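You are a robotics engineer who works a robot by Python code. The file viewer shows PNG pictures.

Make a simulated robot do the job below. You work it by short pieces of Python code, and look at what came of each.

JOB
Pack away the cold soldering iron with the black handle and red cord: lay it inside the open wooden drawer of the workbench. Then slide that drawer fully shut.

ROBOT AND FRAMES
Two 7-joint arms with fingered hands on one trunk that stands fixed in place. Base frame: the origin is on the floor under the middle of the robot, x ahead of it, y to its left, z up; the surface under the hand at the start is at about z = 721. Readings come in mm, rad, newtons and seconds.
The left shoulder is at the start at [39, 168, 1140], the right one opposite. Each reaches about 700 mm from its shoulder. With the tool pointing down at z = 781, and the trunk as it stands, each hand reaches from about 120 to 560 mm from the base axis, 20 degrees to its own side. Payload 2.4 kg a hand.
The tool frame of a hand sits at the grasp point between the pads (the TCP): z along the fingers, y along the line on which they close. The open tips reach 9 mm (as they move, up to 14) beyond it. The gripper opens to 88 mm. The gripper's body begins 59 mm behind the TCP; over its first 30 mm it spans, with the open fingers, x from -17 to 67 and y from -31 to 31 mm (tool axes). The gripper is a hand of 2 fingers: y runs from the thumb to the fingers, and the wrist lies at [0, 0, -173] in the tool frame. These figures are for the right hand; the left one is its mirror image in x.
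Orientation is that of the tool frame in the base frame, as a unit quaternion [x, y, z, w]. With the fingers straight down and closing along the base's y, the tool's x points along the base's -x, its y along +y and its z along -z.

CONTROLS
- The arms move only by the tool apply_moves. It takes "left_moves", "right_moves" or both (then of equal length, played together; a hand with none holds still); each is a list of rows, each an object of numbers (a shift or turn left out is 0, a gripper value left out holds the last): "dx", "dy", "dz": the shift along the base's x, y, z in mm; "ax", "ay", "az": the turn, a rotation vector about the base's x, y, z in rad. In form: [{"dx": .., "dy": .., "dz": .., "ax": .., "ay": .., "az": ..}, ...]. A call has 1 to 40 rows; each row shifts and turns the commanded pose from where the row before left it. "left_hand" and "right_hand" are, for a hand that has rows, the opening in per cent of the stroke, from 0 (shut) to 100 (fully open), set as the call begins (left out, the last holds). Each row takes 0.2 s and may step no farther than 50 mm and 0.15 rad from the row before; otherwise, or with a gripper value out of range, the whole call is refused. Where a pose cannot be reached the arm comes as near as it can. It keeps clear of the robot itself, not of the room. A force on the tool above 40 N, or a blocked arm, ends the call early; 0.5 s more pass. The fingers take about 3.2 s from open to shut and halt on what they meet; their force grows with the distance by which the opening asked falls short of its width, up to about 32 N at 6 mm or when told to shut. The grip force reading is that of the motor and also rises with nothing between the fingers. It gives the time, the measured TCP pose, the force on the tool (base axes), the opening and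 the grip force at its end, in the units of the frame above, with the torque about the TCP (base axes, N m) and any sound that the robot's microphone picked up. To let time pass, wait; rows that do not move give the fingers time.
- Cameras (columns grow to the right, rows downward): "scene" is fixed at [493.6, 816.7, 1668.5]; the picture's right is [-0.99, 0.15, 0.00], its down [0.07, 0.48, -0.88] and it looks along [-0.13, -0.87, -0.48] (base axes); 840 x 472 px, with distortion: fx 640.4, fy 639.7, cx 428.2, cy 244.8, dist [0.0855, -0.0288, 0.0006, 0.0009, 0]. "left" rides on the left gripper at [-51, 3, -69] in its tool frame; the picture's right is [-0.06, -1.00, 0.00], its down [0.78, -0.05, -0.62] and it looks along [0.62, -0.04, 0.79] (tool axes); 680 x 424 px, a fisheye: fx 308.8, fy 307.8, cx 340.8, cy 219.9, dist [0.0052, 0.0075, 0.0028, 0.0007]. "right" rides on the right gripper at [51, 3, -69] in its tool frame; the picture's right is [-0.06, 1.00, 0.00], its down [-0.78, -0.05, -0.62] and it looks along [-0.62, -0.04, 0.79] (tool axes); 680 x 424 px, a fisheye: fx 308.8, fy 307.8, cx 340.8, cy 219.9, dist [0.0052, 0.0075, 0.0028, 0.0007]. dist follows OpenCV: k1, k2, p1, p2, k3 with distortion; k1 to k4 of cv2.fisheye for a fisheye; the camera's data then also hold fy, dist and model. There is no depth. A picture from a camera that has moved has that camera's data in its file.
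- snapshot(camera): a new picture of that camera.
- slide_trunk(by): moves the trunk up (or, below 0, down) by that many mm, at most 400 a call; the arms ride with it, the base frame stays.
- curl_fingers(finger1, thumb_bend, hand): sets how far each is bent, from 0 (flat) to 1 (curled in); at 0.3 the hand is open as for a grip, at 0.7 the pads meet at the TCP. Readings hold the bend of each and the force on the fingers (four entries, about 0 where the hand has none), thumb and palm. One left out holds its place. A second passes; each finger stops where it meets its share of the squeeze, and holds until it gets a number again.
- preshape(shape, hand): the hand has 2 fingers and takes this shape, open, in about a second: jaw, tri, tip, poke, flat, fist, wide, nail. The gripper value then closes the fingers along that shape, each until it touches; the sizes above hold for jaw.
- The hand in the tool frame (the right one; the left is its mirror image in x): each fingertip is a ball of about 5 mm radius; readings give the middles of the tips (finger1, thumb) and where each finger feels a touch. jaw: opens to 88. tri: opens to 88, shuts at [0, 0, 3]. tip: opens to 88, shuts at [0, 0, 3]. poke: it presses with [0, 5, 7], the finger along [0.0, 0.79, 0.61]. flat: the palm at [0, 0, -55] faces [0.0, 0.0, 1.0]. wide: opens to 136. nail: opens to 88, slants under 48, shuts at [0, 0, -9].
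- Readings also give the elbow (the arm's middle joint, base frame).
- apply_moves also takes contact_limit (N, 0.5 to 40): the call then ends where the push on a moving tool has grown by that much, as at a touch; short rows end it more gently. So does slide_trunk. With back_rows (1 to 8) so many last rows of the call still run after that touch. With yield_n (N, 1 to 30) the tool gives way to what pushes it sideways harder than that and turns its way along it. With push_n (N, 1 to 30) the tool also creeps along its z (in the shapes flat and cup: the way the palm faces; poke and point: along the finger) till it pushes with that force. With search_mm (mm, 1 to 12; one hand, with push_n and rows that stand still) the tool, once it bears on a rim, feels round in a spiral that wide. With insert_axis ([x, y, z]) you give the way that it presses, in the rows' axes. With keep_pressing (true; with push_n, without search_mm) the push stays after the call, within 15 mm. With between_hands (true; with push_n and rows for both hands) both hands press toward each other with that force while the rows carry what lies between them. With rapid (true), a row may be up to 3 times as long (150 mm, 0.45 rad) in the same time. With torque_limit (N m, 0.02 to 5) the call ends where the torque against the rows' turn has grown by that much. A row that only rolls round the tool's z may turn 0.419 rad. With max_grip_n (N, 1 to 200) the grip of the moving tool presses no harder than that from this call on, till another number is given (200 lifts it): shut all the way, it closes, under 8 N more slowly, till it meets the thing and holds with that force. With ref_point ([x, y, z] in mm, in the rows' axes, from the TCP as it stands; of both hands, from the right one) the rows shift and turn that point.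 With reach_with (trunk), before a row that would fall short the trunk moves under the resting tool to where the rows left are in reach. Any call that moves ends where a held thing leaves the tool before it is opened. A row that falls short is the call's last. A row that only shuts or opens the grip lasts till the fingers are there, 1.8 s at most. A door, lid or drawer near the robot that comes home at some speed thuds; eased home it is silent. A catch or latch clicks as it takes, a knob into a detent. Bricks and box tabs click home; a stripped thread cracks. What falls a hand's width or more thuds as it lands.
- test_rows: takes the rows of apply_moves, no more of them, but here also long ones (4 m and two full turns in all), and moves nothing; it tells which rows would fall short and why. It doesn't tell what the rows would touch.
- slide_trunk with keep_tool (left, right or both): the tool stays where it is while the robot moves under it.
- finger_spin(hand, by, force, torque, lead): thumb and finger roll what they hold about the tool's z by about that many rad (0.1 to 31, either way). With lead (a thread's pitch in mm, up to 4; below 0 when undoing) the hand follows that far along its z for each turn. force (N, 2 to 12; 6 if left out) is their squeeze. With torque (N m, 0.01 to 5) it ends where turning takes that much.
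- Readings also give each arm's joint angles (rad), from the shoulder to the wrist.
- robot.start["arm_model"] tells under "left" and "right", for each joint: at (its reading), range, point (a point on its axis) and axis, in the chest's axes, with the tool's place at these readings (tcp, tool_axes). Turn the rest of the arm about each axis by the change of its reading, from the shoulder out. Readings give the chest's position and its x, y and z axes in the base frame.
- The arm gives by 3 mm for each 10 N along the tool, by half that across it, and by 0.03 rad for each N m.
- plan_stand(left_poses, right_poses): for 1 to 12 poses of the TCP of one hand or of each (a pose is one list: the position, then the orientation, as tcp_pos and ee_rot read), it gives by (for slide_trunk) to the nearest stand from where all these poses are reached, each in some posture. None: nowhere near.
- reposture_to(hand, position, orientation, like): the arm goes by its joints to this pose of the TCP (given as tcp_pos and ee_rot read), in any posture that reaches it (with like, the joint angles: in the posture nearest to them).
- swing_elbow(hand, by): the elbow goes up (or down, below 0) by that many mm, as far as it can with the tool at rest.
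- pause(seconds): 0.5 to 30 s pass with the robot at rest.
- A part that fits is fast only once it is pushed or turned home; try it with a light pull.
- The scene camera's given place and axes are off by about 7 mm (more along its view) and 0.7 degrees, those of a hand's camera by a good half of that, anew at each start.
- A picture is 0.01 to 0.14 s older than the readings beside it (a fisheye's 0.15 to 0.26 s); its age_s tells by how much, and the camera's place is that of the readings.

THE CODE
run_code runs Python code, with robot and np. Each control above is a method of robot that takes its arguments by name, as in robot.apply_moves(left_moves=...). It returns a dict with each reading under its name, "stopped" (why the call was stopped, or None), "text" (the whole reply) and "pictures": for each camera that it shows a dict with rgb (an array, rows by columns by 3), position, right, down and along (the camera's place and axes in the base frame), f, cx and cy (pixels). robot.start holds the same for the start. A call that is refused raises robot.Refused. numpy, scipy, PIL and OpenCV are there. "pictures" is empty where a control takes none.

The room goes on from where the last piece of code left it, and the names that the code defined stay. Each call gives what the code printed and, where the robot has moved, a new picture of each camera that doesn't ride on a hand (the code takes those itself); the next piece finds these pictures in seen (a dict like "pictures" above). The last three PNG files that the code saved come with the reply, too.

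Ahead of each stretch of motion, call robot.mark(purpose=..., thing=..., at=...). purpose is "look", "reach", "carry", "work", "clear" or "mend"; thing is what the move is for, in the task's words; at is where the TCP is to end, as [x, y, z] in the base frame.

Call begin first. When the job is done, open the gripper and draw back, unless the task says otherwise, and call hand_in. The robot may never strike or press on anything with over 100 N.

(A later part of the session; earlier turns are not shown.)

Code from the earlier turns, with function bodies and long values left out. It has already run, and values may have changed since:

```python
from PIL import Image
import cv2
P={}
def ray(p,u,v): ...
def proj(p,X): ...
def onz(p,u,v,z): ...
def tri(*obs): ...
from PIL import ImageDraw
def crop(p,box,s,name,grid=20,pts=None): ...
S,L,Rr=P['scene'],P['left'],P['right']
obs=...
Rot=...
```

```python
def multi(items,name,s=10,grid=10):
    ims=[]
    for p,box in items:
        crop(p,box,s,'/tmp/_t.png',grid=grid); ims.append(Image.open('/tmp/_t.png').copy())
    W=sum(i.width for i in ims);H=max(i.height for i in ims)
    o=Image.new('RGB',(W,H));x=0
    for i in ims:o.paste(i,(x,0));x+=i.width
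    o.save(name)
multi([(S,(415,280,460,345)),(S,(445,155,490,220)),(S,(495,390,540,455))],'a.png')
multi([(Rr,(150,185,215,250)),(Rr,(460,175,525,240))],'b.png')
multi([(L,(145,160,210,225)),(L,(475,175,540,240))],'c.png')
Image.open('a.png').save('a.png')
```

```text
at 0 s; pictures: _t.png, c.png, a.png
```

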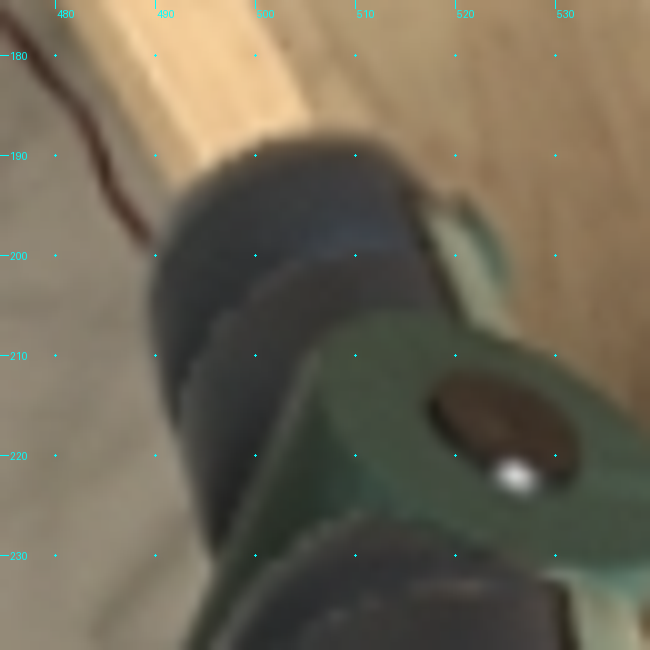

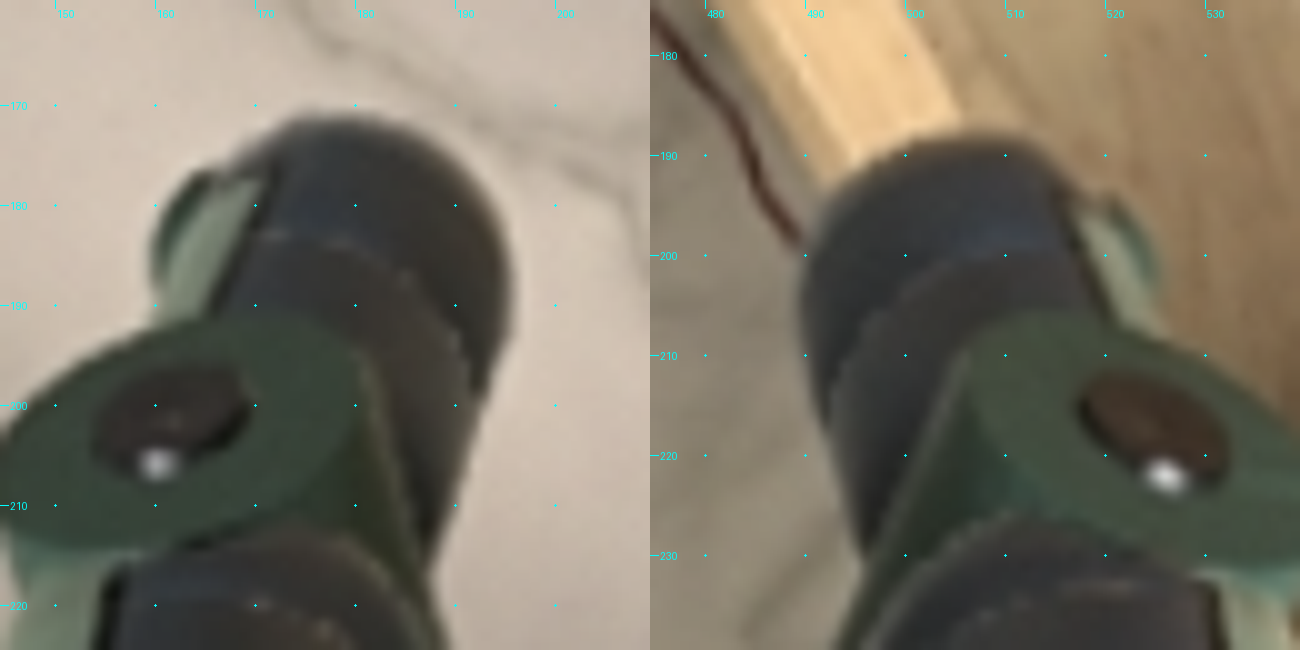

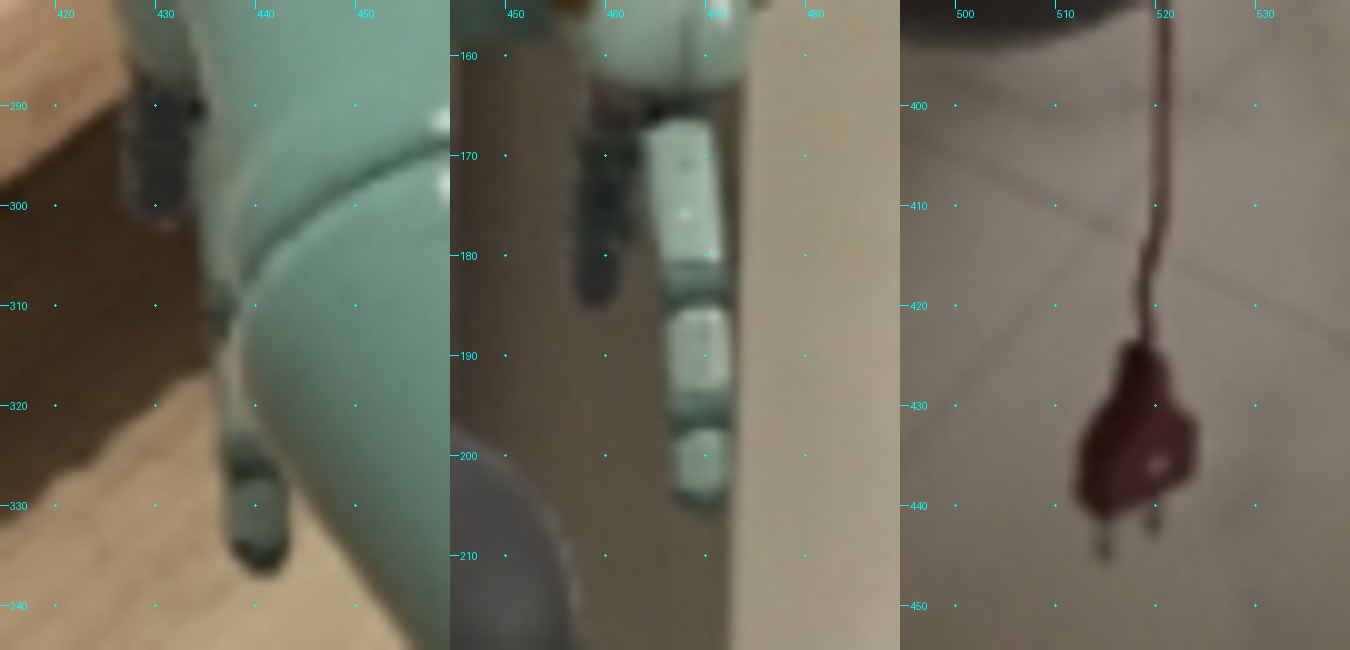

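```python
from scipy.optimize import least_squares
def multi(items,name,s=10,grid=10):
    import io
    ims=[]
    for p,box in items:
        b=io.BytesIO(); b.name='x.bmp'; crop(p,box,s,b,grid=grid); b.seek(0); ims.append(Image.open(b).copy())
    W=sum(i.width for i in ims);H=max(i.height for i in ims)
    o=Image.new('RGB',(W,H));x=0
    for i in ims:o.paste(i,(x,0));x+=i.width
    o.save(name)
S['cam']='scene';L['cam']='left';Rr['cam']='right'
CAL={c:np.zeros(6) for c in ['scene','left','right']}
def cor(p,cal=None):
    c=(cal or CAL)[p['cam']]
    M=np.array([p['right'],p['down'],p['along']]).T
    M2=M@Rot.from_rotvec(c[:3]).as_matrix()
    q=dict(p); q['position']=np.array(p['position'])+M@c[3:]; q['right'],q['down'],q['along']=M2.T
    return q
def tips(r,h):
    R=Rot.from_quat(r[h+'_ee_rot']).as_matrix()
    return [np.array(r[h+'_tcp_pos'])+R@t for t in r[h+'_fingertips']]
lt=tips(robot.start,'left');rt=tips(robot.start,'right')
known=[(S,440.5,334,lt[0],1),(S,430.7,299.3,lt[1],1),(S,469.8,203,rt[0],1),(S,459.2,182.7,rt[1],1),
(L,180.5,187,lt[0],2),(L,504.5,203.5,lt[1],2),(Rr,489.5,202.5,rt[0],2),(Rr,183,217.5,rt[1],2),(Rr,632,215,lt[0],3),(Rr,564.5,219.5,lt[1],3)]
obs.pop('front TR outer',None)
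zk={'floor spot1':(721,4),'floor spot2':(721,4),'floor spot3':(721,4)}
same=[['bench corner top','edge spot','mark','mark2'],['floor spot1','floor spot2','floor spot3'],['front TL outer','front TL inner']]
def BA(usez=True):
    names=list(obs); X0=np.array([tri(*obs[k])[0] for k in names])
    cams=['scene','left','right']
    def f(x):
        cal={c:x[6*i:6*i+6]*np.array([.01]*3+[1]*3) for i,c in enumerate(cams)}; X=dict(zip(names,x[18:].reshape(-1,3))); r=[]
        cache={}
        def C(p):
            if id(p) not in cache: cache[id(p)]=cor(p,cal)
            return cache[id(p)]
        for k in names:
            for p,u,v in obs[k]: r+=list((proj(C(p),X[k])-[u,v])/0.8)
        for p,u,v,Xk,s in known: r+=list((proj(C(p),Xk)-[u,v])/s)
        for c,(a,t) in zip(cams,[(.008,6),(.0045,3),(.0045,3)]): r+=list(cal[c][:3]/a)+list(cal[c][3:]/t)
        if usez:
            for k,(z,s) in zk.items(): r.append((X[k][2]-z)/s)
        for g in same:
            z=np.array([X[k][2] for k in g]); r+=list((z-z.mean())/1.)
        return np.array(r)
    sol=least_squares(f,np.r_[np.zeros(18),X0.ravel()],loss='soft_l1')
    for i,c in enumerate(cams): CAL[c]=sol.x[6*i:6*i+6]*np.array([.01]*3+[1]*3); print(c,np.degrees(CAL[c][:3]),CAL[c][3:])
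    print('cost',sol.cost)
    out={}
    for k in names:
        t=tri(*[(cor(p),u,v) for p,u,v in obs[k]]); out[k]=t[0]; print(k,*t)
    return out
X=BA(False);X=BA(True)
```

```text
scene [0.439 0.123 0.474] [-3.952 -4.072 -0.502]
left [-0.158 -0.199  0.186] [-0.645  3.115  1.355]
right [-0.137  0.214 -0.111] [ 1.356 -2.346 -2.175]
cost 8.195752637067436
bench corner top [ 122.9 -681.9  878.9] [1.3, 0.7, 0.9]
bench corner bot [ 121.7 -680.8  834.4] [0.7, 0.1, 0.7]
edge spot [ 411.7 -400.3  878.9] [0.6, 0.5, 0.2]
floor spot1 [ 380.8 -316.8  721.6] [0.5, 0.2, 0.6]
floor spot2 [ 494.5 -315.4  722.1] [0.0, 0.0]
floor spot3 [ 382.8 -429.1  722.1] [0.4, 0.5, 0.7]
front TL outer [469.5   9.6 827.6] [0.4, 0.4]
front TL inner [480.7  -1.2 827.8] [0.5, 0.5]
side L top at front [480.9 -12.3 800.1] [0.9, 0.9]
collar [ 400.6 -537.3  898.3] [0.2, 0.2]
handle end [ 289.7 -506.6  885. ] [1.0, 1.0]
cord kink [ 259.2 -487.9  885.3] [1.1, 1.1]
blue [ 523.2 -468.1  901.9] [0.4, 0.4]
red [ 544.8 -426.7  902. ] [0.4, 0.4]
mark [ 612.3 -402.7  880.2] [0.0, 0.0]
mark2 [ 675.  -242.   880.6] [0.2, 0.2]
handle L [ 284.7 -168.6  758.6] [0.9, 0.9]
scene [0.426 0.124 0.468] [-3.994 -4.312 -0.906]
left [-0.158 -0.207  0.176] [-0.634  3.113  1.358]
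right [-0.122  0.2   -0.113] [ 1.375 -2.329 -2.169]
cost 8.215665903393518
bench corner top [ 122.7 -682.6  878.5] [1.4, 0.7, 0.9]
bench corner bot [ 121.4 -681.5  833.9] [0.7, 0.1, 0.7]
edge spot [ 411.7 -400.5  878.6] [0.6, 0.5, 0.3]
floor spot1 [ 380.8 -316.9  721.2] [0.5, 0.2, 0.6]
floor spot2 [ 494.5 -315.5  721.7] [0.0, 0.0]
floor spot3 [ 382.8 -429.3  721.7] [0.4, 0.5, 0.7]
front TL outer [469.5   9.6 827.4] [0.4, 0.4]
front TL inner [480.8  -1.2 827.5] [0.4, 0.4]
side L top at front [480.9 -12.3 799.8] [0.9, 0.9]
collar [ 400.6 -537.6  898. ] [0.2, 0.2]
handle end [ 289.7 -506.8  884.7] [1.0, 1.0]
cord kink [ 259.1 -488.1  885. ] [1.1, 1.1]
blue [ 523.3 -468.3  901.6] [0.5, 0.5]
red [ 544.9 -426.9  901.7] [0.4, 0.4]
mark [ 612.4 -402.9  879.9] [0.0, 0.0]
mark2 [ 675.2 -242.2  880.3] [0.2, 0.2]
handle L [ 284.7 -168.6  758.3] [0.9, 0.9]
at 0 s; pictures: none, as the robot has not moved
```

```python
Sc,Lc,Rc=cor(S),cor(L),cor(Rr)
# bench edge
E=[onz(Rc,u,v,879) for u,v in [(54,28),(112,67),(180,116),(230,152),(290,192),(360,240),(410,274)]]+[onz(Sc,u,v,879) for u,v in [(230,411),(300,360),(385,300)]]
E=np.array(E);print(E)
c=E.mean(0);ea=np.linalg.svd(E-c)[2][0];ea*=np.sign(ea[0]);print(ea,np.degrees(np.arctan2(ea[1],ea[0])))
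eb=np.array([-ea[1],ea[0],0]);ez=np.array([0,0,1.])
O=c-ea*((c-X['bench corner top'])@ea);O[2]=0
def ab(X): X=np.array(X,float)-O; return np.array([X@ea,X@eb,X[2]]).round(1)
def W(a,b,z): return O+a*ea+b*eb+z*ez
for k in X: print(k,ab(X[k]))
print('base',ab([0,0,0]),'Rsh',ab([39,-168,1140]),'Lsh',ab([39,168,1140]),'ltcp',ab(robot.start['left_tcp_pos']),'rtcp',ab(robot.start['right_tcp_pos']))
print('floor left',[ab(onz(Rc,u,v,721)) for u,v in [(470.5,157),(392,219.5)]])
print('floor right',[ab(onz(Rc,u,v,721)) for u,v in [(159,52),(185,7)]],[ab(onz(Lc,u,v,721)) for u,v in [(610,175),(545,220)]])
print('side top R',[ab(onz(Rc,u,v,800)) for u,v in [(138,54),(166,0)]])
print('side top L',[ab(onz(Rc,u,v,800)) for u,v in [(485,174),(400,242)]])
print('front top',[ab(onz(Sc,u,v,827.5)) for u,v in [(543,297.5),(536,295.5),(522,313)]],[ab(onz(Rc,u,v,827.5)) for u,v in [(339,0),(322,0),(440,93)]])
def onb(p,u,v,b):
    o,d=ray(p,u,v); return o+d*(b-(o-O)@eb)/(d@eb)
def ona(p,u,v,a):
    o,d=ray(p,u,v); return o+d*(a-(o-O)@ea)/(d@ea)
for b in [255,260,265,270,275]:
    print(b,[ab(onb(Sc,u,v,b)) for u,v in [(527,322),(521,392),(518.5,417),(518.5,424),(518,439.5),(517,444.5)]],ab(onb(Lc,467,166,b)),ab(onb(Lc,489,199,b)))
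print('iron tip',[(onz(Sc,342.5,255.5,z)) for z in [900,903,906,909]])
print('handle',[onz(Rc,u,v,z) for u,v,z in [(168,104,886),(167.8,125,889),(167.8,140,891),(168,160,894),(169,181,897),(170.5,205,900)]])
print('width',[np.linalg.norm(onz(Rc,u1,v,z)-onz(Rc,u2,v,z)) for u1,u2,v,z in [(164,172,110,886),(162.5,173,125,889),(162,173.5,140,891),(162.3,174,160,894),(161,176.5,171,895),(158,180,180,897)]])
```

```text
[[ 124.965 -681.4    879.   ]
 [ 216.415 -586.925  879.   ]
 [ 310.494 -496.021  879.   ]
 [ 374.611 -434.622  879.   ]
 [ 447.9   -358.957  879.   ]
 [ 548.733 -258.571  879.   ]
 [ 641.244 -166.282  879.   ]
 [ 712.722  -91.915  879.   ]
 [ 595.473 -213.991  879.   ]
 [ 411.525 -398.794  879.   ]]
[0.708 0.706 0.   ] 44.9376865916921
bench corner top [ -0.    0.8 878.5]
bench corner bot [ -0.1   2.5 833.9]
edge spot [403.8  -3.6 878.6]
floor spot1 [441.   77.4 721.2]
floor spot2 [522.5  -1.9 721.7]
floor spot3 [363.   -3.6 721.7]
front TL outer [734.4 245.9 827.4]
front TL inner [734.8 230.2 827.5]
side L top at front [727.  222.3 799.8]
collar [299.1 -92.8 898. ]
handle end [242.4   7.3 884.7]
cord kink [233.9  42.2 885. ]
blue [ 434.9 -130.4  901.6]
red [ 479.5 -116.4  901.7]
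mark [ 544.2 -147.1  879.9]
mark2 [702.2 -77.7 880.3]
handle L [477.7 250.2 758.3]
base [395.3 570.7   0. ] Rsh [ 304.2  424.2 1140. ] Lsh [ 541.6  662.1 1140. ] ltcp [ 626.7  296.4 1084.5] rtcp [ 384.3  190.3 1186.8]
floor left [array([721.1, 214.5, 721. ]), array([717.2,  -5.5, 721. ])]
floor right [array([127.1, -10.4, 721. ]), array([128.1,  86.9, 721. ])] [array([124.6,  -6. , 721. ]), array([124.6, 175.4, 721. ])]
side top R [array([126.5,   1.8, 800. ]), array([126.4, 101.3, 800. ])]
side top L [array([716. , 217.5, 800. ]), array([718.8,   1.2, 800. ])]
front top [array([114.8, 247.2, 827.5]), array([116.7, 229.6, 827.5]), array([202.2, 238.4, 827.5])] [array([337.5, 245. , 827.5]), array([321.2, 230.9, 827.5]), array([528.2, 248.3, 827.5])]
255 [array([206.7, 255. , 811.7]), array([210.3, 255. , 606.3]), array([214. , 255. , 528.7]), array([211.1, 255. , 503.4]), array([207.5, 255. , 448.3]), array([211.2, 255. , 434.1])] [-29.1 255.  185.4] [ 33.3 255.  470.8]
260 [array([217. , 260. , 819.7]), array([220.6, 260. , 616.2]), array([224.2, 260. , 539.3]), array([221.4, 260. , 514.2]), array([217.8, 260. , 459.6]), array([221.4, 260. , 445.6])] [290.4 260.  632.2] [324.  260.  785.8]
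265 [array([227.3, 265. , 827.6]), array([230.9, 265. , 626. ]), array([234.5, 265. , 549.9]), array([231.6, 265. , 525. ]), array([228.1, 265. , 470.9]), array([231.7, 265. , 457. ])] [ 610.  265. 1079.] [ 614.7  265.  1100.8]
270 [array([237.6, 270. , 835.6]), array([241.1, 270. , 635.9]), array([244.7, 270. , 560.4]), array([241.9, 270. , 535.8]), array([238.4, 270. , 482.3]), array([242. , 270. , 468.5])] [ 929.5  270.  1525.9] [ 905.4  270.  1415.8]
275 [array([248. , 275. , 843.5]), array([251.4, 275. , 645.7]), array([254.9, 275. , 571. ]), array([252.2, 275. , 546.6]), array([248.7, 275. , 493.6]), array([252.3, 275. , 479.9])] [1249.1  275.  1972.7] [1196.1  275.  1730.8]
iron tip [array([ 498.273, -583.437,  900.   ]), array([ 498.27 , -578.009,  903.   ]), array([ 498.266, -572.58 ,  906.   ]), array([ 498.263, -567.151,  909.   ])]
handle [array([ 288.48 , -505.284,  886.   ]), array([ 317.154, -513.255,  889.   ]), array([ 338.414, -519.552,  891.   ]), array([ 367.873, -528.477,  894.   ]), array([ 400.909, -538.09 ,  897.   ]), array([ 442.114, -550.942,  900.   ])]
width [np.float64(12.816500688351146), np.float64(17.144559785066967), np.float64(19.225550111667417), np.float64(20.230694207791917), np.float64(27.385963972840486), np.float64(39.527966043571105)]
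at 0 s; pictures: none, as the robot has not moved
```

```python
R0=Rot.from_quat([0,1,0,0])
def Rz(d): return Rot.from_euler('z',d,degrees=True)
def pose(p,R): return [float(x) for x in p]+[float(x) for x in R.as_quat()]
hend=np.array([289,-505.8,885.5]); hd=np.array([400.8,-537.9,897.5])-hend; hd/=np.linalg.norm(hd)
G=hend+70*hd; yaw=np.degrees(np.arctan2(hd[1],hd[0])); print(G,yaw)
def row(d,rv=(0,0,0)): return dict(dx=float(d[0]),dy=float(d[1]),dz=float(d[2]),ax=float(rv[0]),ay=float(rv[1]),az=float(rv[2]))
st=robot.start
def legs(h,pts):
    p=np.array(st[h+'_tcp_pos']);R=Rot.from_quat(st[h+'_ee_rot']);out=[]
    for q,Q in pts:
        out.append(row(np.array(q)-p,(Q*R.inv()).as_rotvec()));p=np.array(q);R=Q
    return out
print(robot.test_rows(right_moves=legs('right',[(G+[0,0,80],Rz(yaw)*R0),(G,Rz(yaw)*R0),(G+[0,0,60],Rz(yaw)*R0),(W(270,190,1150),Rz(yaw)*R0),(W(420,60,1150),Rz(20)*R0),(W(300,110,1000),Rz(45)*R0),(W(520,130,736),Rz(45)*R0)]))['text'])
for p,y in [(W(270,190,1510),yaw),(W(450,60,1510),45),(W(300,110,1510),45)]:
    print(p,robot.plan_stand(right_poses=[pose(p,Rz(y)*R0)])['text'])
print('apron',[ab(ona(Sc,256,416,a)) for a in (735,740)],[ab(ona(Sc,257,440,a)) for a in (735,740)])
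print('front bottom',ab(onb(Sc,458,422,246)),ab(onb(Sc,430,455,246)))
```

```text
[ 355.926 -525.016  892.684] -16.01982353674512
every row is in reach
right fingertips at the last pose, as now bent (base frame): [[363.0, -188.0, 733.0], [432.0, -257.0, 734.0]]
[ 180.207 -357.979 1510.   ] by: 200.0
[ 399.449 -322.862 1510.   ] by: 400.0
[ 257.95  -393.419 1510.   ] by: 300.0
apron [array([735. , -72.1, 750.2]), array([740. , -64.7, 758.1])] [array([735. , -82.3, 679.4]), array([740. , -74.8, 687.8])]
front bottom [476.1 246.  709.3] [575.4 246.  700.1]
at 0 s; pictures: scene
```

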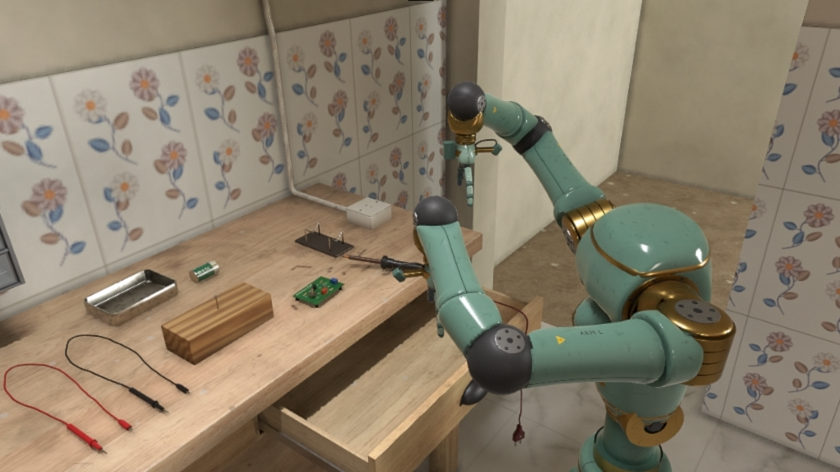

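```python
crop(S,(360,0,500,70),10,'a.png',grid=10)
for uv in [(410,1),(434,1)]:
    o,d=ray(Sc,*uv)
    print([ab(o+d*t) for t in (1000,1300,1600,2000,2300)])
print(ab(onz(Sc,318,183,879)),ab(onz(Sc,200,232,879)))
for uv in [(445,0),(445,200),(400,5)]:
    print(ab(onb(Sc,*uv,-640)))
im=Image.fromarray(np.clip((Rr['rgb']/255.)**0.7*255,0,255).astype('uint8')).rotate(180).resize((1360,848),Image.LANCZOS);im.save('b.png')
```

```text
[array([ 539.5,  189.1, 1539.8]), array([ 304.4,    7. , 1500. ]), array([  69.4, -175.2, 1460.1]), array([-244. , -418. , 1406.9]), array([-479. , -600.1, 1367.1])]
[array([ 518.8,  216.9, 1539.6]), array([ 277.5,   43.1, 1499.6]), array([  36.3, -130.7, 1459.7]), array([-285.4, -362.4, 1406.4]), array([-526.7, -536.2, 1366.5])]
[   5.2 -608.9  879. ] [ 435.9 -623.1  879. ]
[-739.6 -640.  1338.2]
[-750.2 -640.   533.9]
[-475.2 -640.  1352. ]
at 0 s; pictures: a.png, b.png
```

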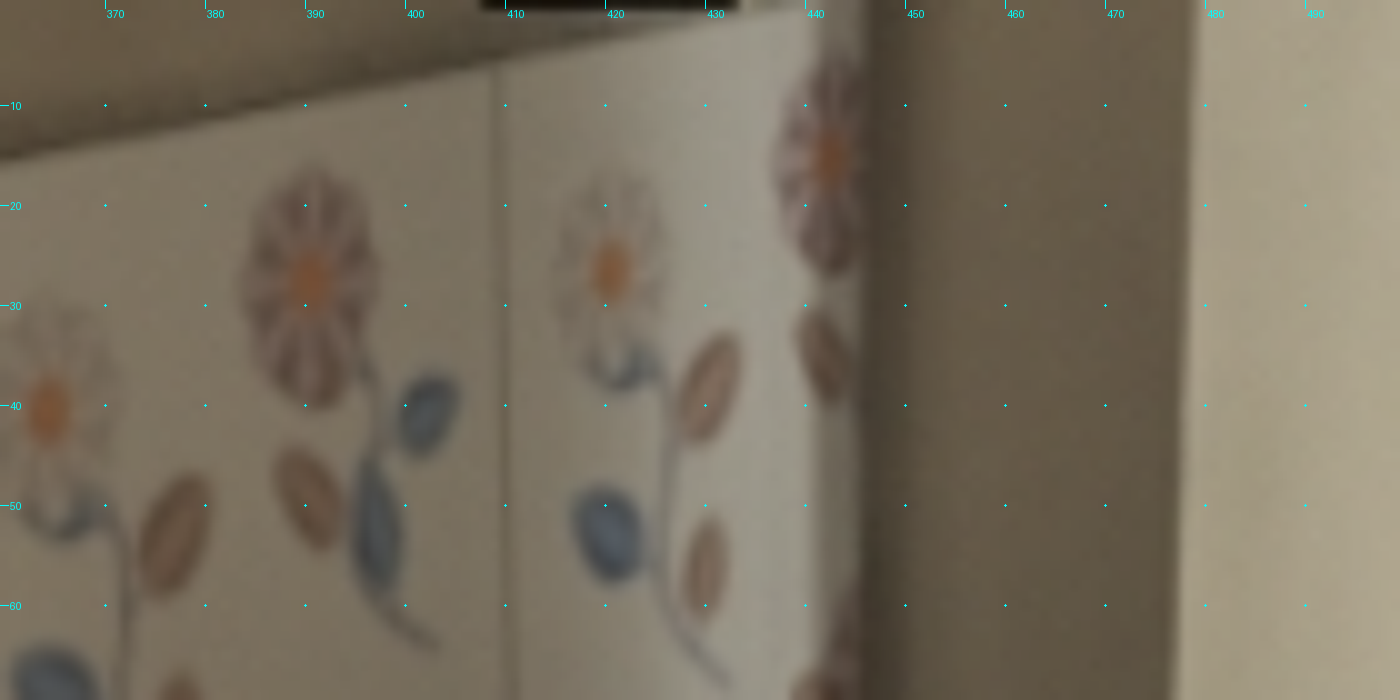

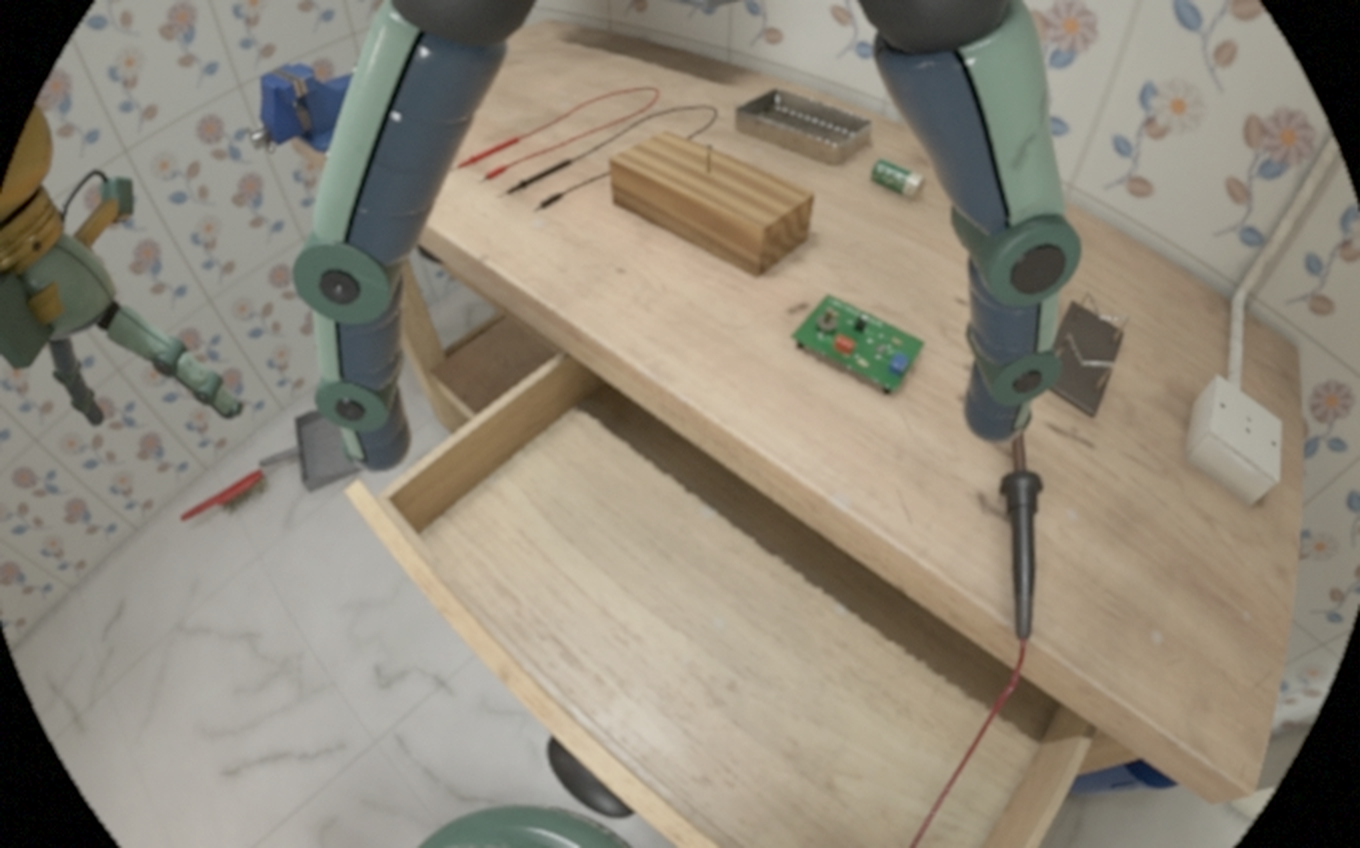

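```python
from scipy.interpolate import PchipInterpolator, CubicSpline
from scipy.spatial.transform import Slerp
def path(h,pts,v=200,w=0.6,T=None,start=None):
    """smooth rows through waypoints; v peak mm/s, w peak rad/s"""
    p0,Q0=start if start else (np.array(st[h+'_tcp_pos']),Rot.from_quat(st[h+'_ee_rot']))
    ps=np.array([p0]+[p for p,_ in pts],float);Qs=Rot.concatenate([Q0]+[q for _,q in pts])
    d=np.maximum(np.linalg.norm(np.diff(ps,axis=0),axis=1)/v,(Qs[1:]*Qs[:-1].inv()).magnitude()/w)+1e-6
    s=np.r_[0,np.cumsum(d)];f=PchipInterpolator(s,ps);sl=Slerp(s,Qs)
    ramp=min(1.0,max(0.4,s[-1]))
    n=int(np.ceil((T or (s[-1]+ramp))/0.2))
    while True:
        t=(np.arange(n)+.5)*.2; vel=np.sin(np.clip(np.minimum(t,n*.2-t)/ramp,0,1)*np.pi/2)**2
        u=np.clip(np.r_[0,np.cumsum(vel)]/vel.sum()*s[-1],0,s[-1])
        pp=f(u);qq=sl(u);dp=np.diff(pp,axis=0);dr=(qq[1:]*qq[:-1].inv()).as_rotvec()
        if np.linalg.norm(dp,axis=1).max()<49.5 and np.linalg.norm(dr,axis=1).max()<.148:break
        n+=1
    return [row(a,b) for a,b in zip(dp,dr)]
def show(r,h='right'):
    print('t',r['time_s'],'stopped',r['stopped'])
    print({k[len(h)+1:]:r[k] for k in r if k.startswith(h+'_')}, 'ab',ab(r[h+'_tcp_pos']),'chest',r.get('chest position'))
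    extra=[l for l in r['text'].split('\n') if not l.startswith(('left_','right_','chest','time_s'))]
    print(extra)
def do(h='right',**k):
    global st
    st=robot.apply_moves(**k);show(st,h);return st
def snap(c,name=None,s=2):
    p=robot.snapshot(camera=c)['pictures'][c];p['cam']=c
    if name:
        im=Image.fromarray(p['rgb']); im.resize((im.width*s,im.height*s),Image.LANCZOS).save(name)
    return p
RG=Rz(yaw)*R0
robot.mark(purpose='reach',thing='soldering iron',at=[float(x) for x in G])
rows=path('right',[(G+[-12,25,150],RG),(G+[0,0,55],RG)],v=220)
print(len(rows))
do(right_moves=rows,right_hand=52)
R1=snap('right','a.png');R1c=cor(R1)
crop(R1c,(230,0,450,330),4,'b.png',pts=[hend,G,hend+116.9*hd,[498.3,-569,908]])
```

```text
14
t 1.2 stopped None
{'tcp_pos': [272.0, -303.7, 1180.7], 'ee_rot': [0.008, 1.0, 0.0, -0.002], 'wrist_force': [0.7, -0.4, -0.4], 'torque': [0.02, 0.0, -0.05], 'grip_width': 31.8, 'grip_force': 0.0, 'shape': 'jaw', 'bend': [0.62, 0.53], 'finger forces': [0.0, 0.0, 0.1, 0.0, 0.0, 0.0], 'fingertips': [[0.5, 14.3, 1.9], [0.4, -24.4, 2.5]], 'joint angles': [2.967, 1.264, -2.236, 1.93, -1.014, 2.018, 2.257], 'elbow': [82.3, -419.4, 1236.3]} ab [ 373.3  163.6 1180.7] chest [23.4, 0.1, 1141.0]
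['right hand out of reach, approached as far as the arm can: row 3 (row 3: joint 1, 6 at its end (1 is at the shoulder); short by 9.0 mm and 0.0 rad)', "right joints allow a turn about the tool's z of: [0.698, -5.236]", 'trunk travel left (down, up): [-370.0, 480.0]']
at 1 s; pictures: scene, a.png, b.png
```

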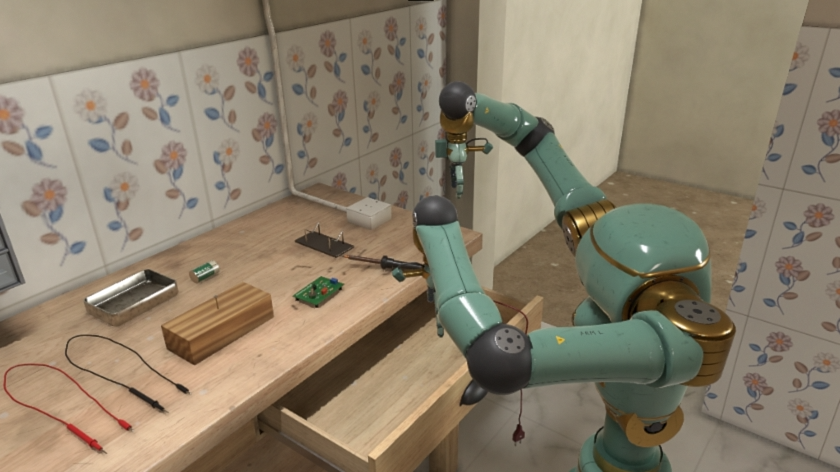

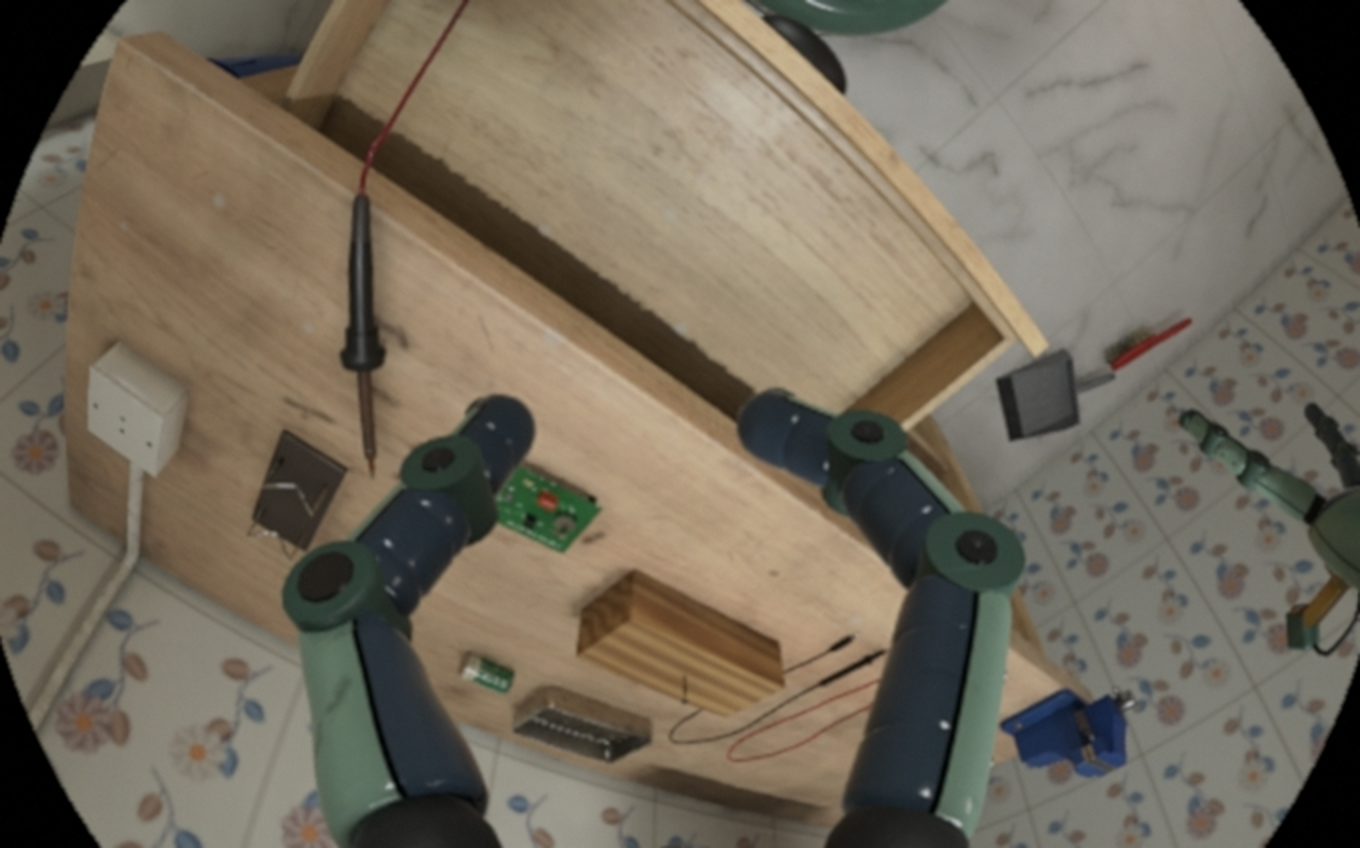

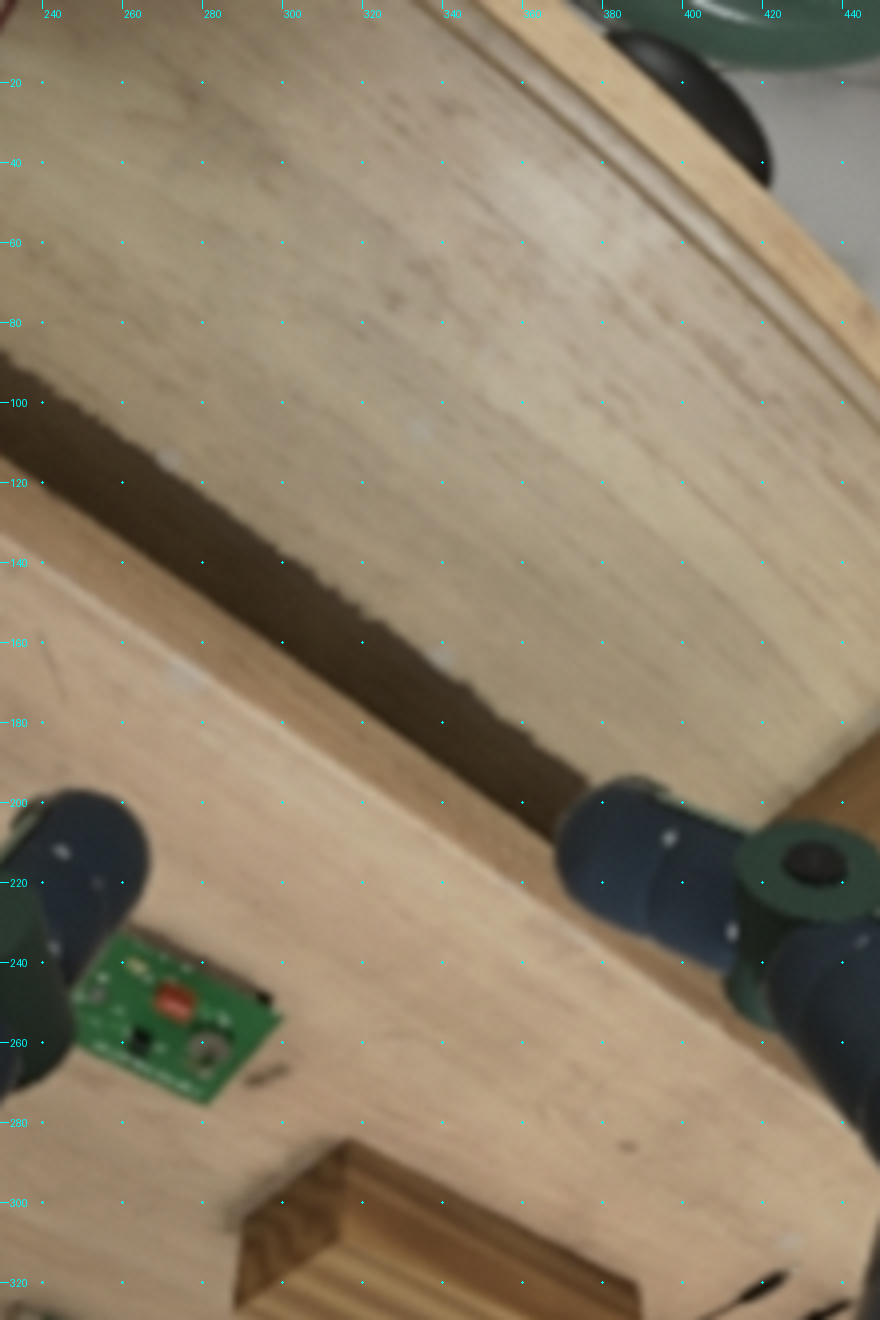

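```python
rows=path('right',[(G+[-10,25,105],RG),(G+[0,0,50],RG)],v=220)
t=robot.test_rows(right_moves=rows)['text'];print(t)
if not t.startswith('every'):
    rows=path('right',[(G+[0,0,50],RG)],v=220)
    t=robot.test_rows(right_moves=rows)['text'];print(t)
if t.startswith('every'):
    do(right_moves=rows,right_hand=64)
    R1=snap('right','a.png');R1c=cor(R1)
    crop(R1c,(230,0,450,330),4,'b.png',pts=[hend,G,hend+116.9*hd,[498.3,-569,908]])
```

```text
every row is in reach
right fingertips at the last pose, as now bent (base frame): [[360.0, -502.0, 941.0], [346.0, -550.0, 941.0]]
t 5.0 stopped None
{'tcp_pos': [354.1, -524.1, 944.0], 'ee_rot': [0.145, 0.989, 0.001, 0.0], 'wrist_force': [0.4, -0.5, 0.5], 'torque': [0.02, 0.0, -0.03], 'grip_width': 54.2, 'grip_force': 0.0, 'shape': 'jaw', 'bend': [0.45, 0.46], 'finger forces': [0.0, 0.0, 0.1, 0.0, 0.0, 0.0], 'fingertips': [[0.2, 32.6, 3.6], [-0.2, -33.7, 3.1]], 'joint angles': [2.014, 1.347, -2.154, 1.1, -1.395, 1.405, 1.574], 'elbow': [117.6, -426.3, 1152.6]} ab [275.8 -50.4 944. ] chest [22.1, -2.5, 1140.9]
["right joints allow a turn about the tool's z of: [1.396, -4.538]", 'trunk travel left (down, up): [-370.0, 480.0]']
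at 5 s; pictures: scene, a.png, b.png
```

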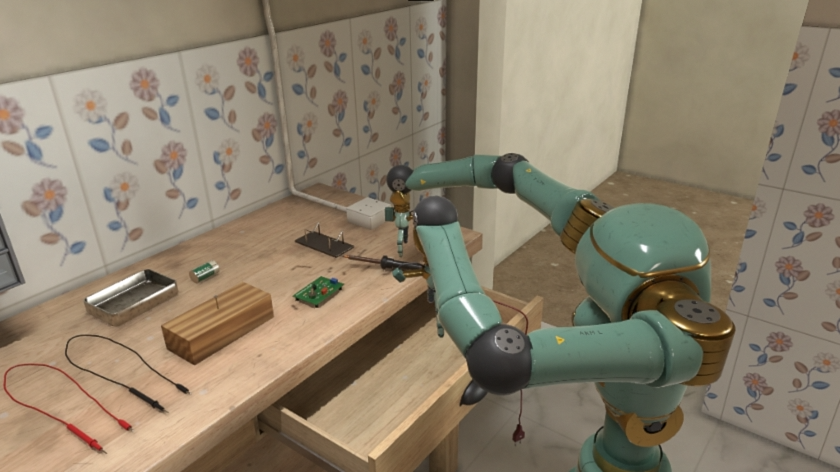

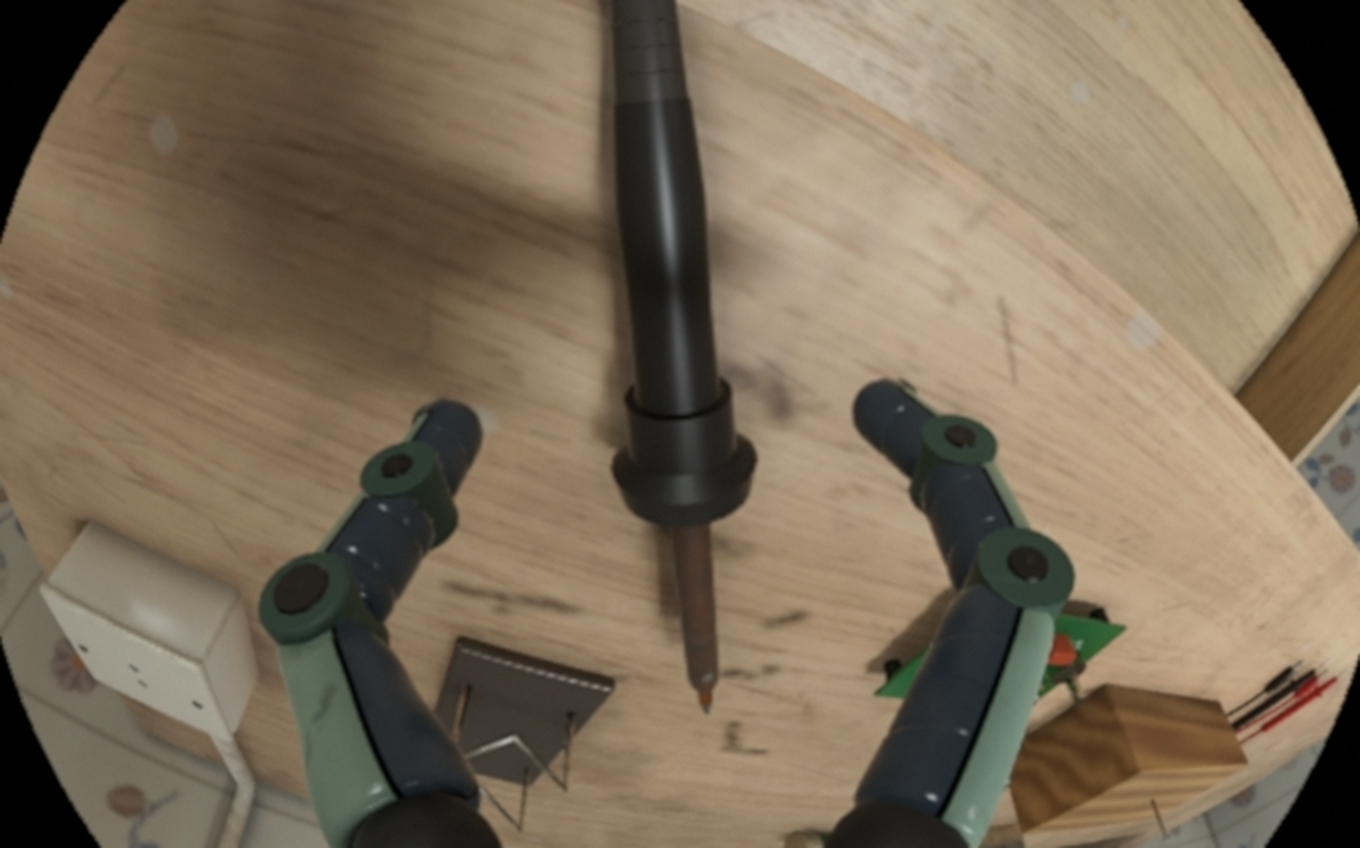

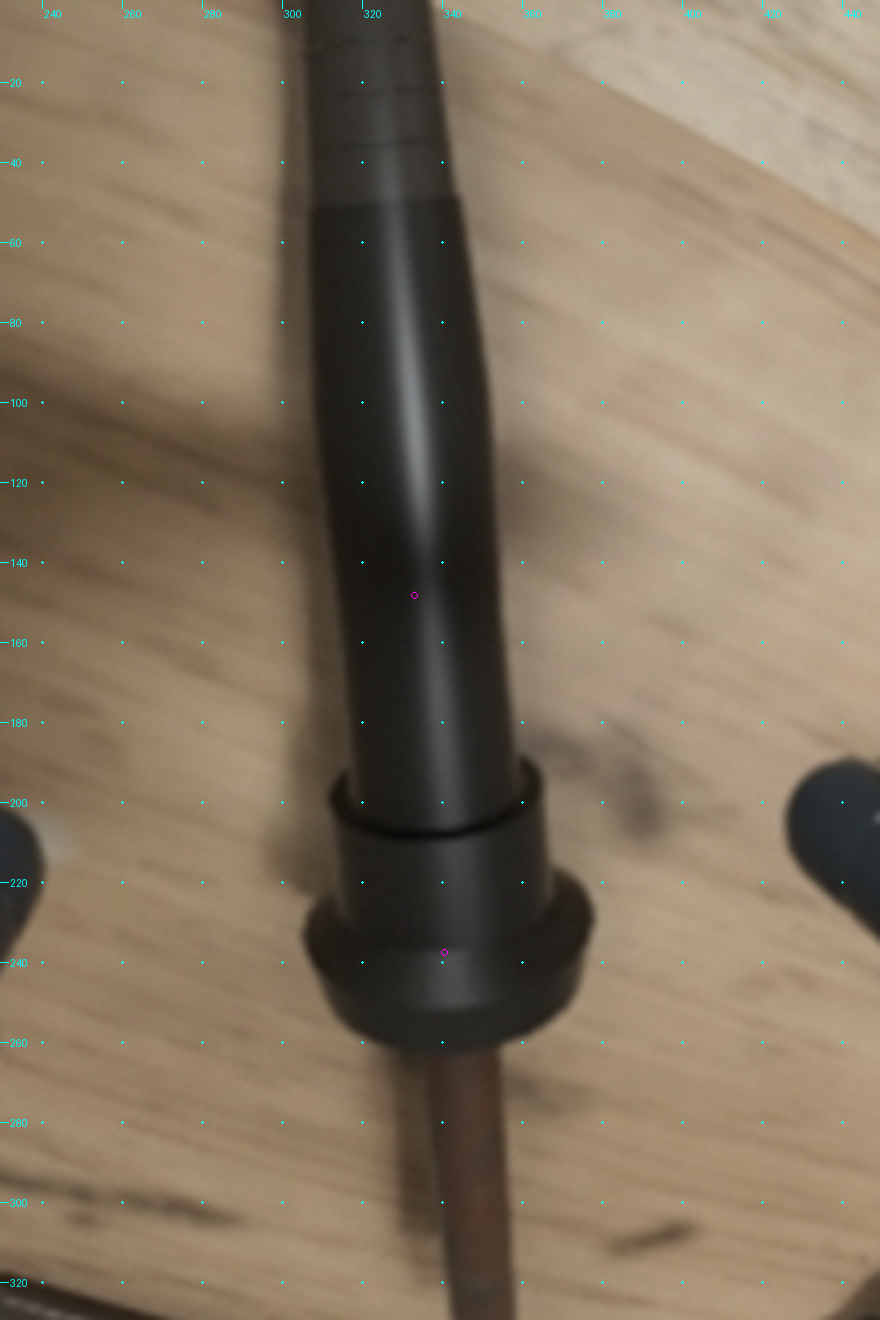

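```python
print(tri((R1c,81.5,67),(Rc,101,105)),tri((R1c,570,165),(Rc,258,173)),tri((R1c,341.7,232),(Rc,169,179.5)),tri((R1c,353.5,357),(Sc,342,255.5)))
GG=G+[0,0,1.8]
rows=path('right',[(GG,RG)],v=80)
t=robot.test_rows(right_moves=rows)['text'];print(t)
do(right_moves=rows)
R2=snap('right','a.png')
```

```text
(array([ 264.9, -625.7,  883.2]), [0.1, 0.1]) (array([ 410.6, -399.8,  880.7]), [0.5, 0.5]) (array([ 397.7, -536.3,  897.6]), [0.3, 0.3]) (array([ 499.7, -563.9,  911.8]), [0.8, 0.8])
every row is in reach
right fingertips at the last pose, as now bent (base frame): [[365.0, -493.0, 891.0], [346.0, -558.0, 891.0]]
t 6.6 stopped None
{'tcp_pos': [358.0, -523.6, 893.8], 'ee_rot': [0.14, 0.99, 0.002, 0.004], 'wrist_force': [0.5, 0.8, -0.2], 'torque': [0.02, 0.02, 0.0], 'grip_width': 54.2, 'grip_force': 0.0, 'shape': 'jaw', 'bend': [0.45, 0.46], 'finger forces': [0.0, 0.0, 0.1, 0.0, 0.1, 0.1], 'fingertips': [[0.2, 32.6, 3.6], [-0.2, -33.7, 3.1]], 'joint angles': [1.838, 1.307, -2.166, 1.045, -1.307, 1.236, 1.529], 'elbow': [133.9, -421.9, 1143.6]} ab [278.9 -52.8 893.8] chest [22.2, -2.5, 1140.9]
["right joints allow a turn about the tool's z of: [1.396, -4.538]", 'trunk travel left (down, up): [-370.0, 480.0]']
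at 7 s; pictures: scene, a.png
```

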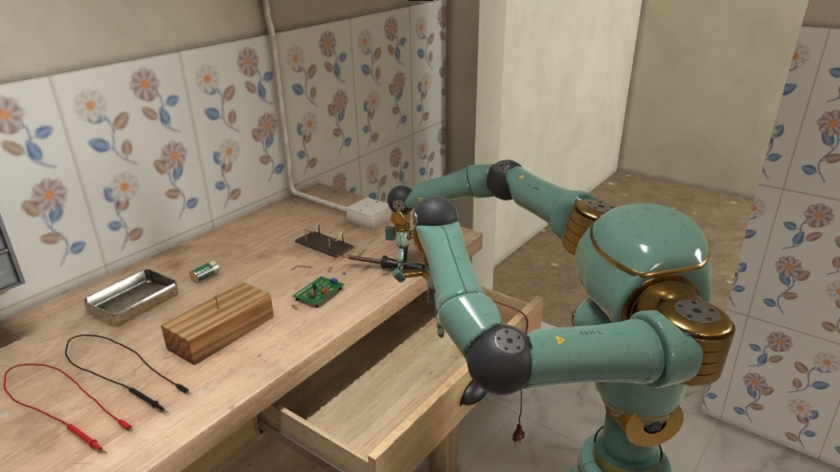

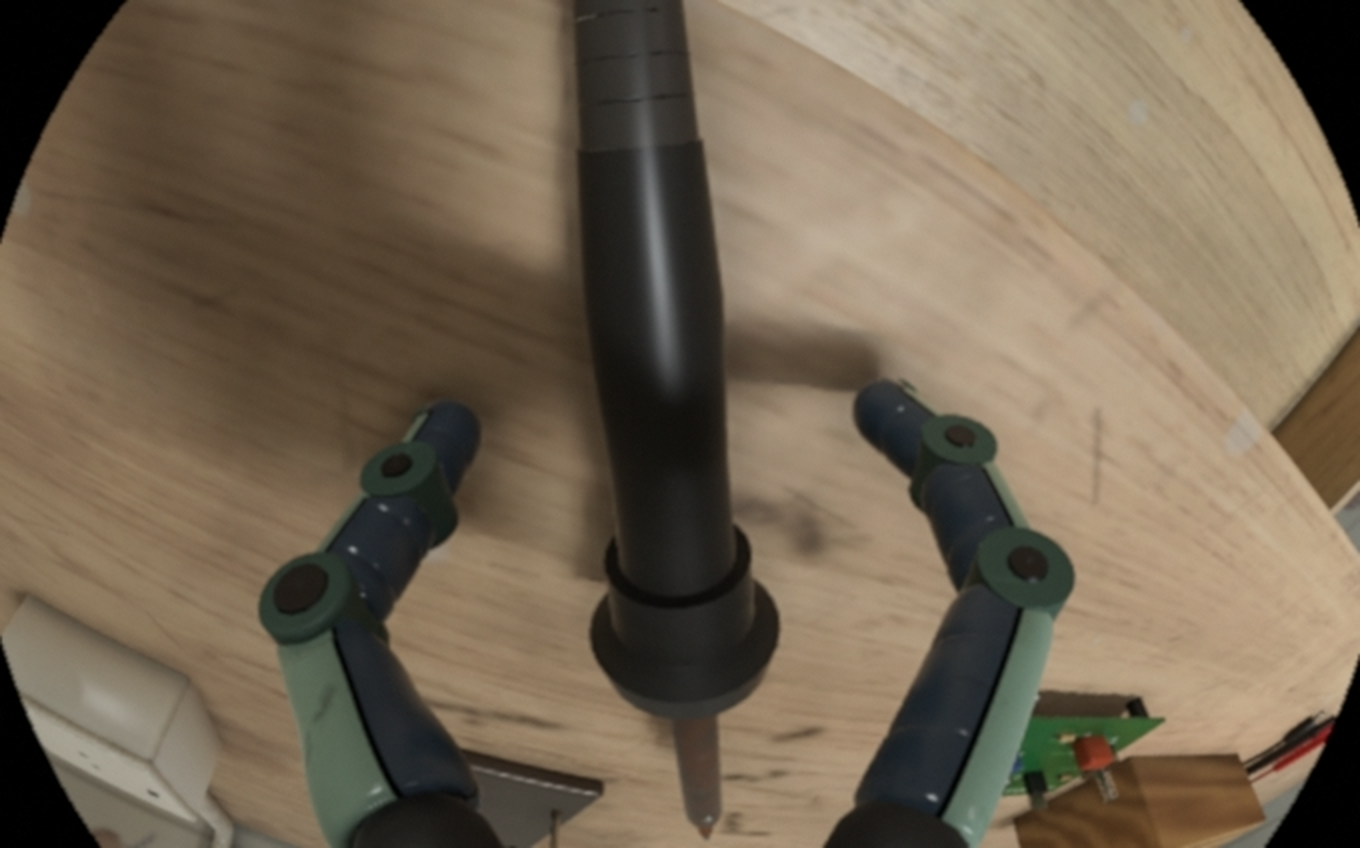

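```python
do(right_moves=[{}],right_hand=0)
R3=snap('right','a.png')
```

```text
t 9.7 stopped None
{'tcp_pos': [358.0, -523.6, 893.6], 'ee_rot': [0.14, 0.99, 0.002, 0.004], 'wrist_force': [-0.9, 0.2, -0.1], 'mean force': [-0.08, 0.09, 0.01], 'torque': [-0.01, 0.03, -0.04], 'grip_width': 16.5, 'grip_force': 32.3, 'shape': 'jaw', 'bend': [0.75, 0.52], 'finger forces': [26.1, 0.0, 0.0, 0.0, 26.2, 0.0], 'fingertips': [[0.1, -1.6, -0.8], [-0.5, -20.7, 0.5]], 'touch': [[-0.2, -3.0, 0.1], [0.2, -18.6, 0.7]], 'joint angles': [1.838, 1.307, -2.166, 1.045, -1.307, 1.236, 1.529], 'elbow': [133.9, -421.9, 1143.6]} ab [278.9 -52.8 893.6] chest [22.2, -2.6, 1140.8]
["right joints allow a turn about the tool's z of: [1.396, -4.538]", 'trunk travel left (down, up): [-370.0, 480.0]']
at 10 s; pictures: scene, a.png
```

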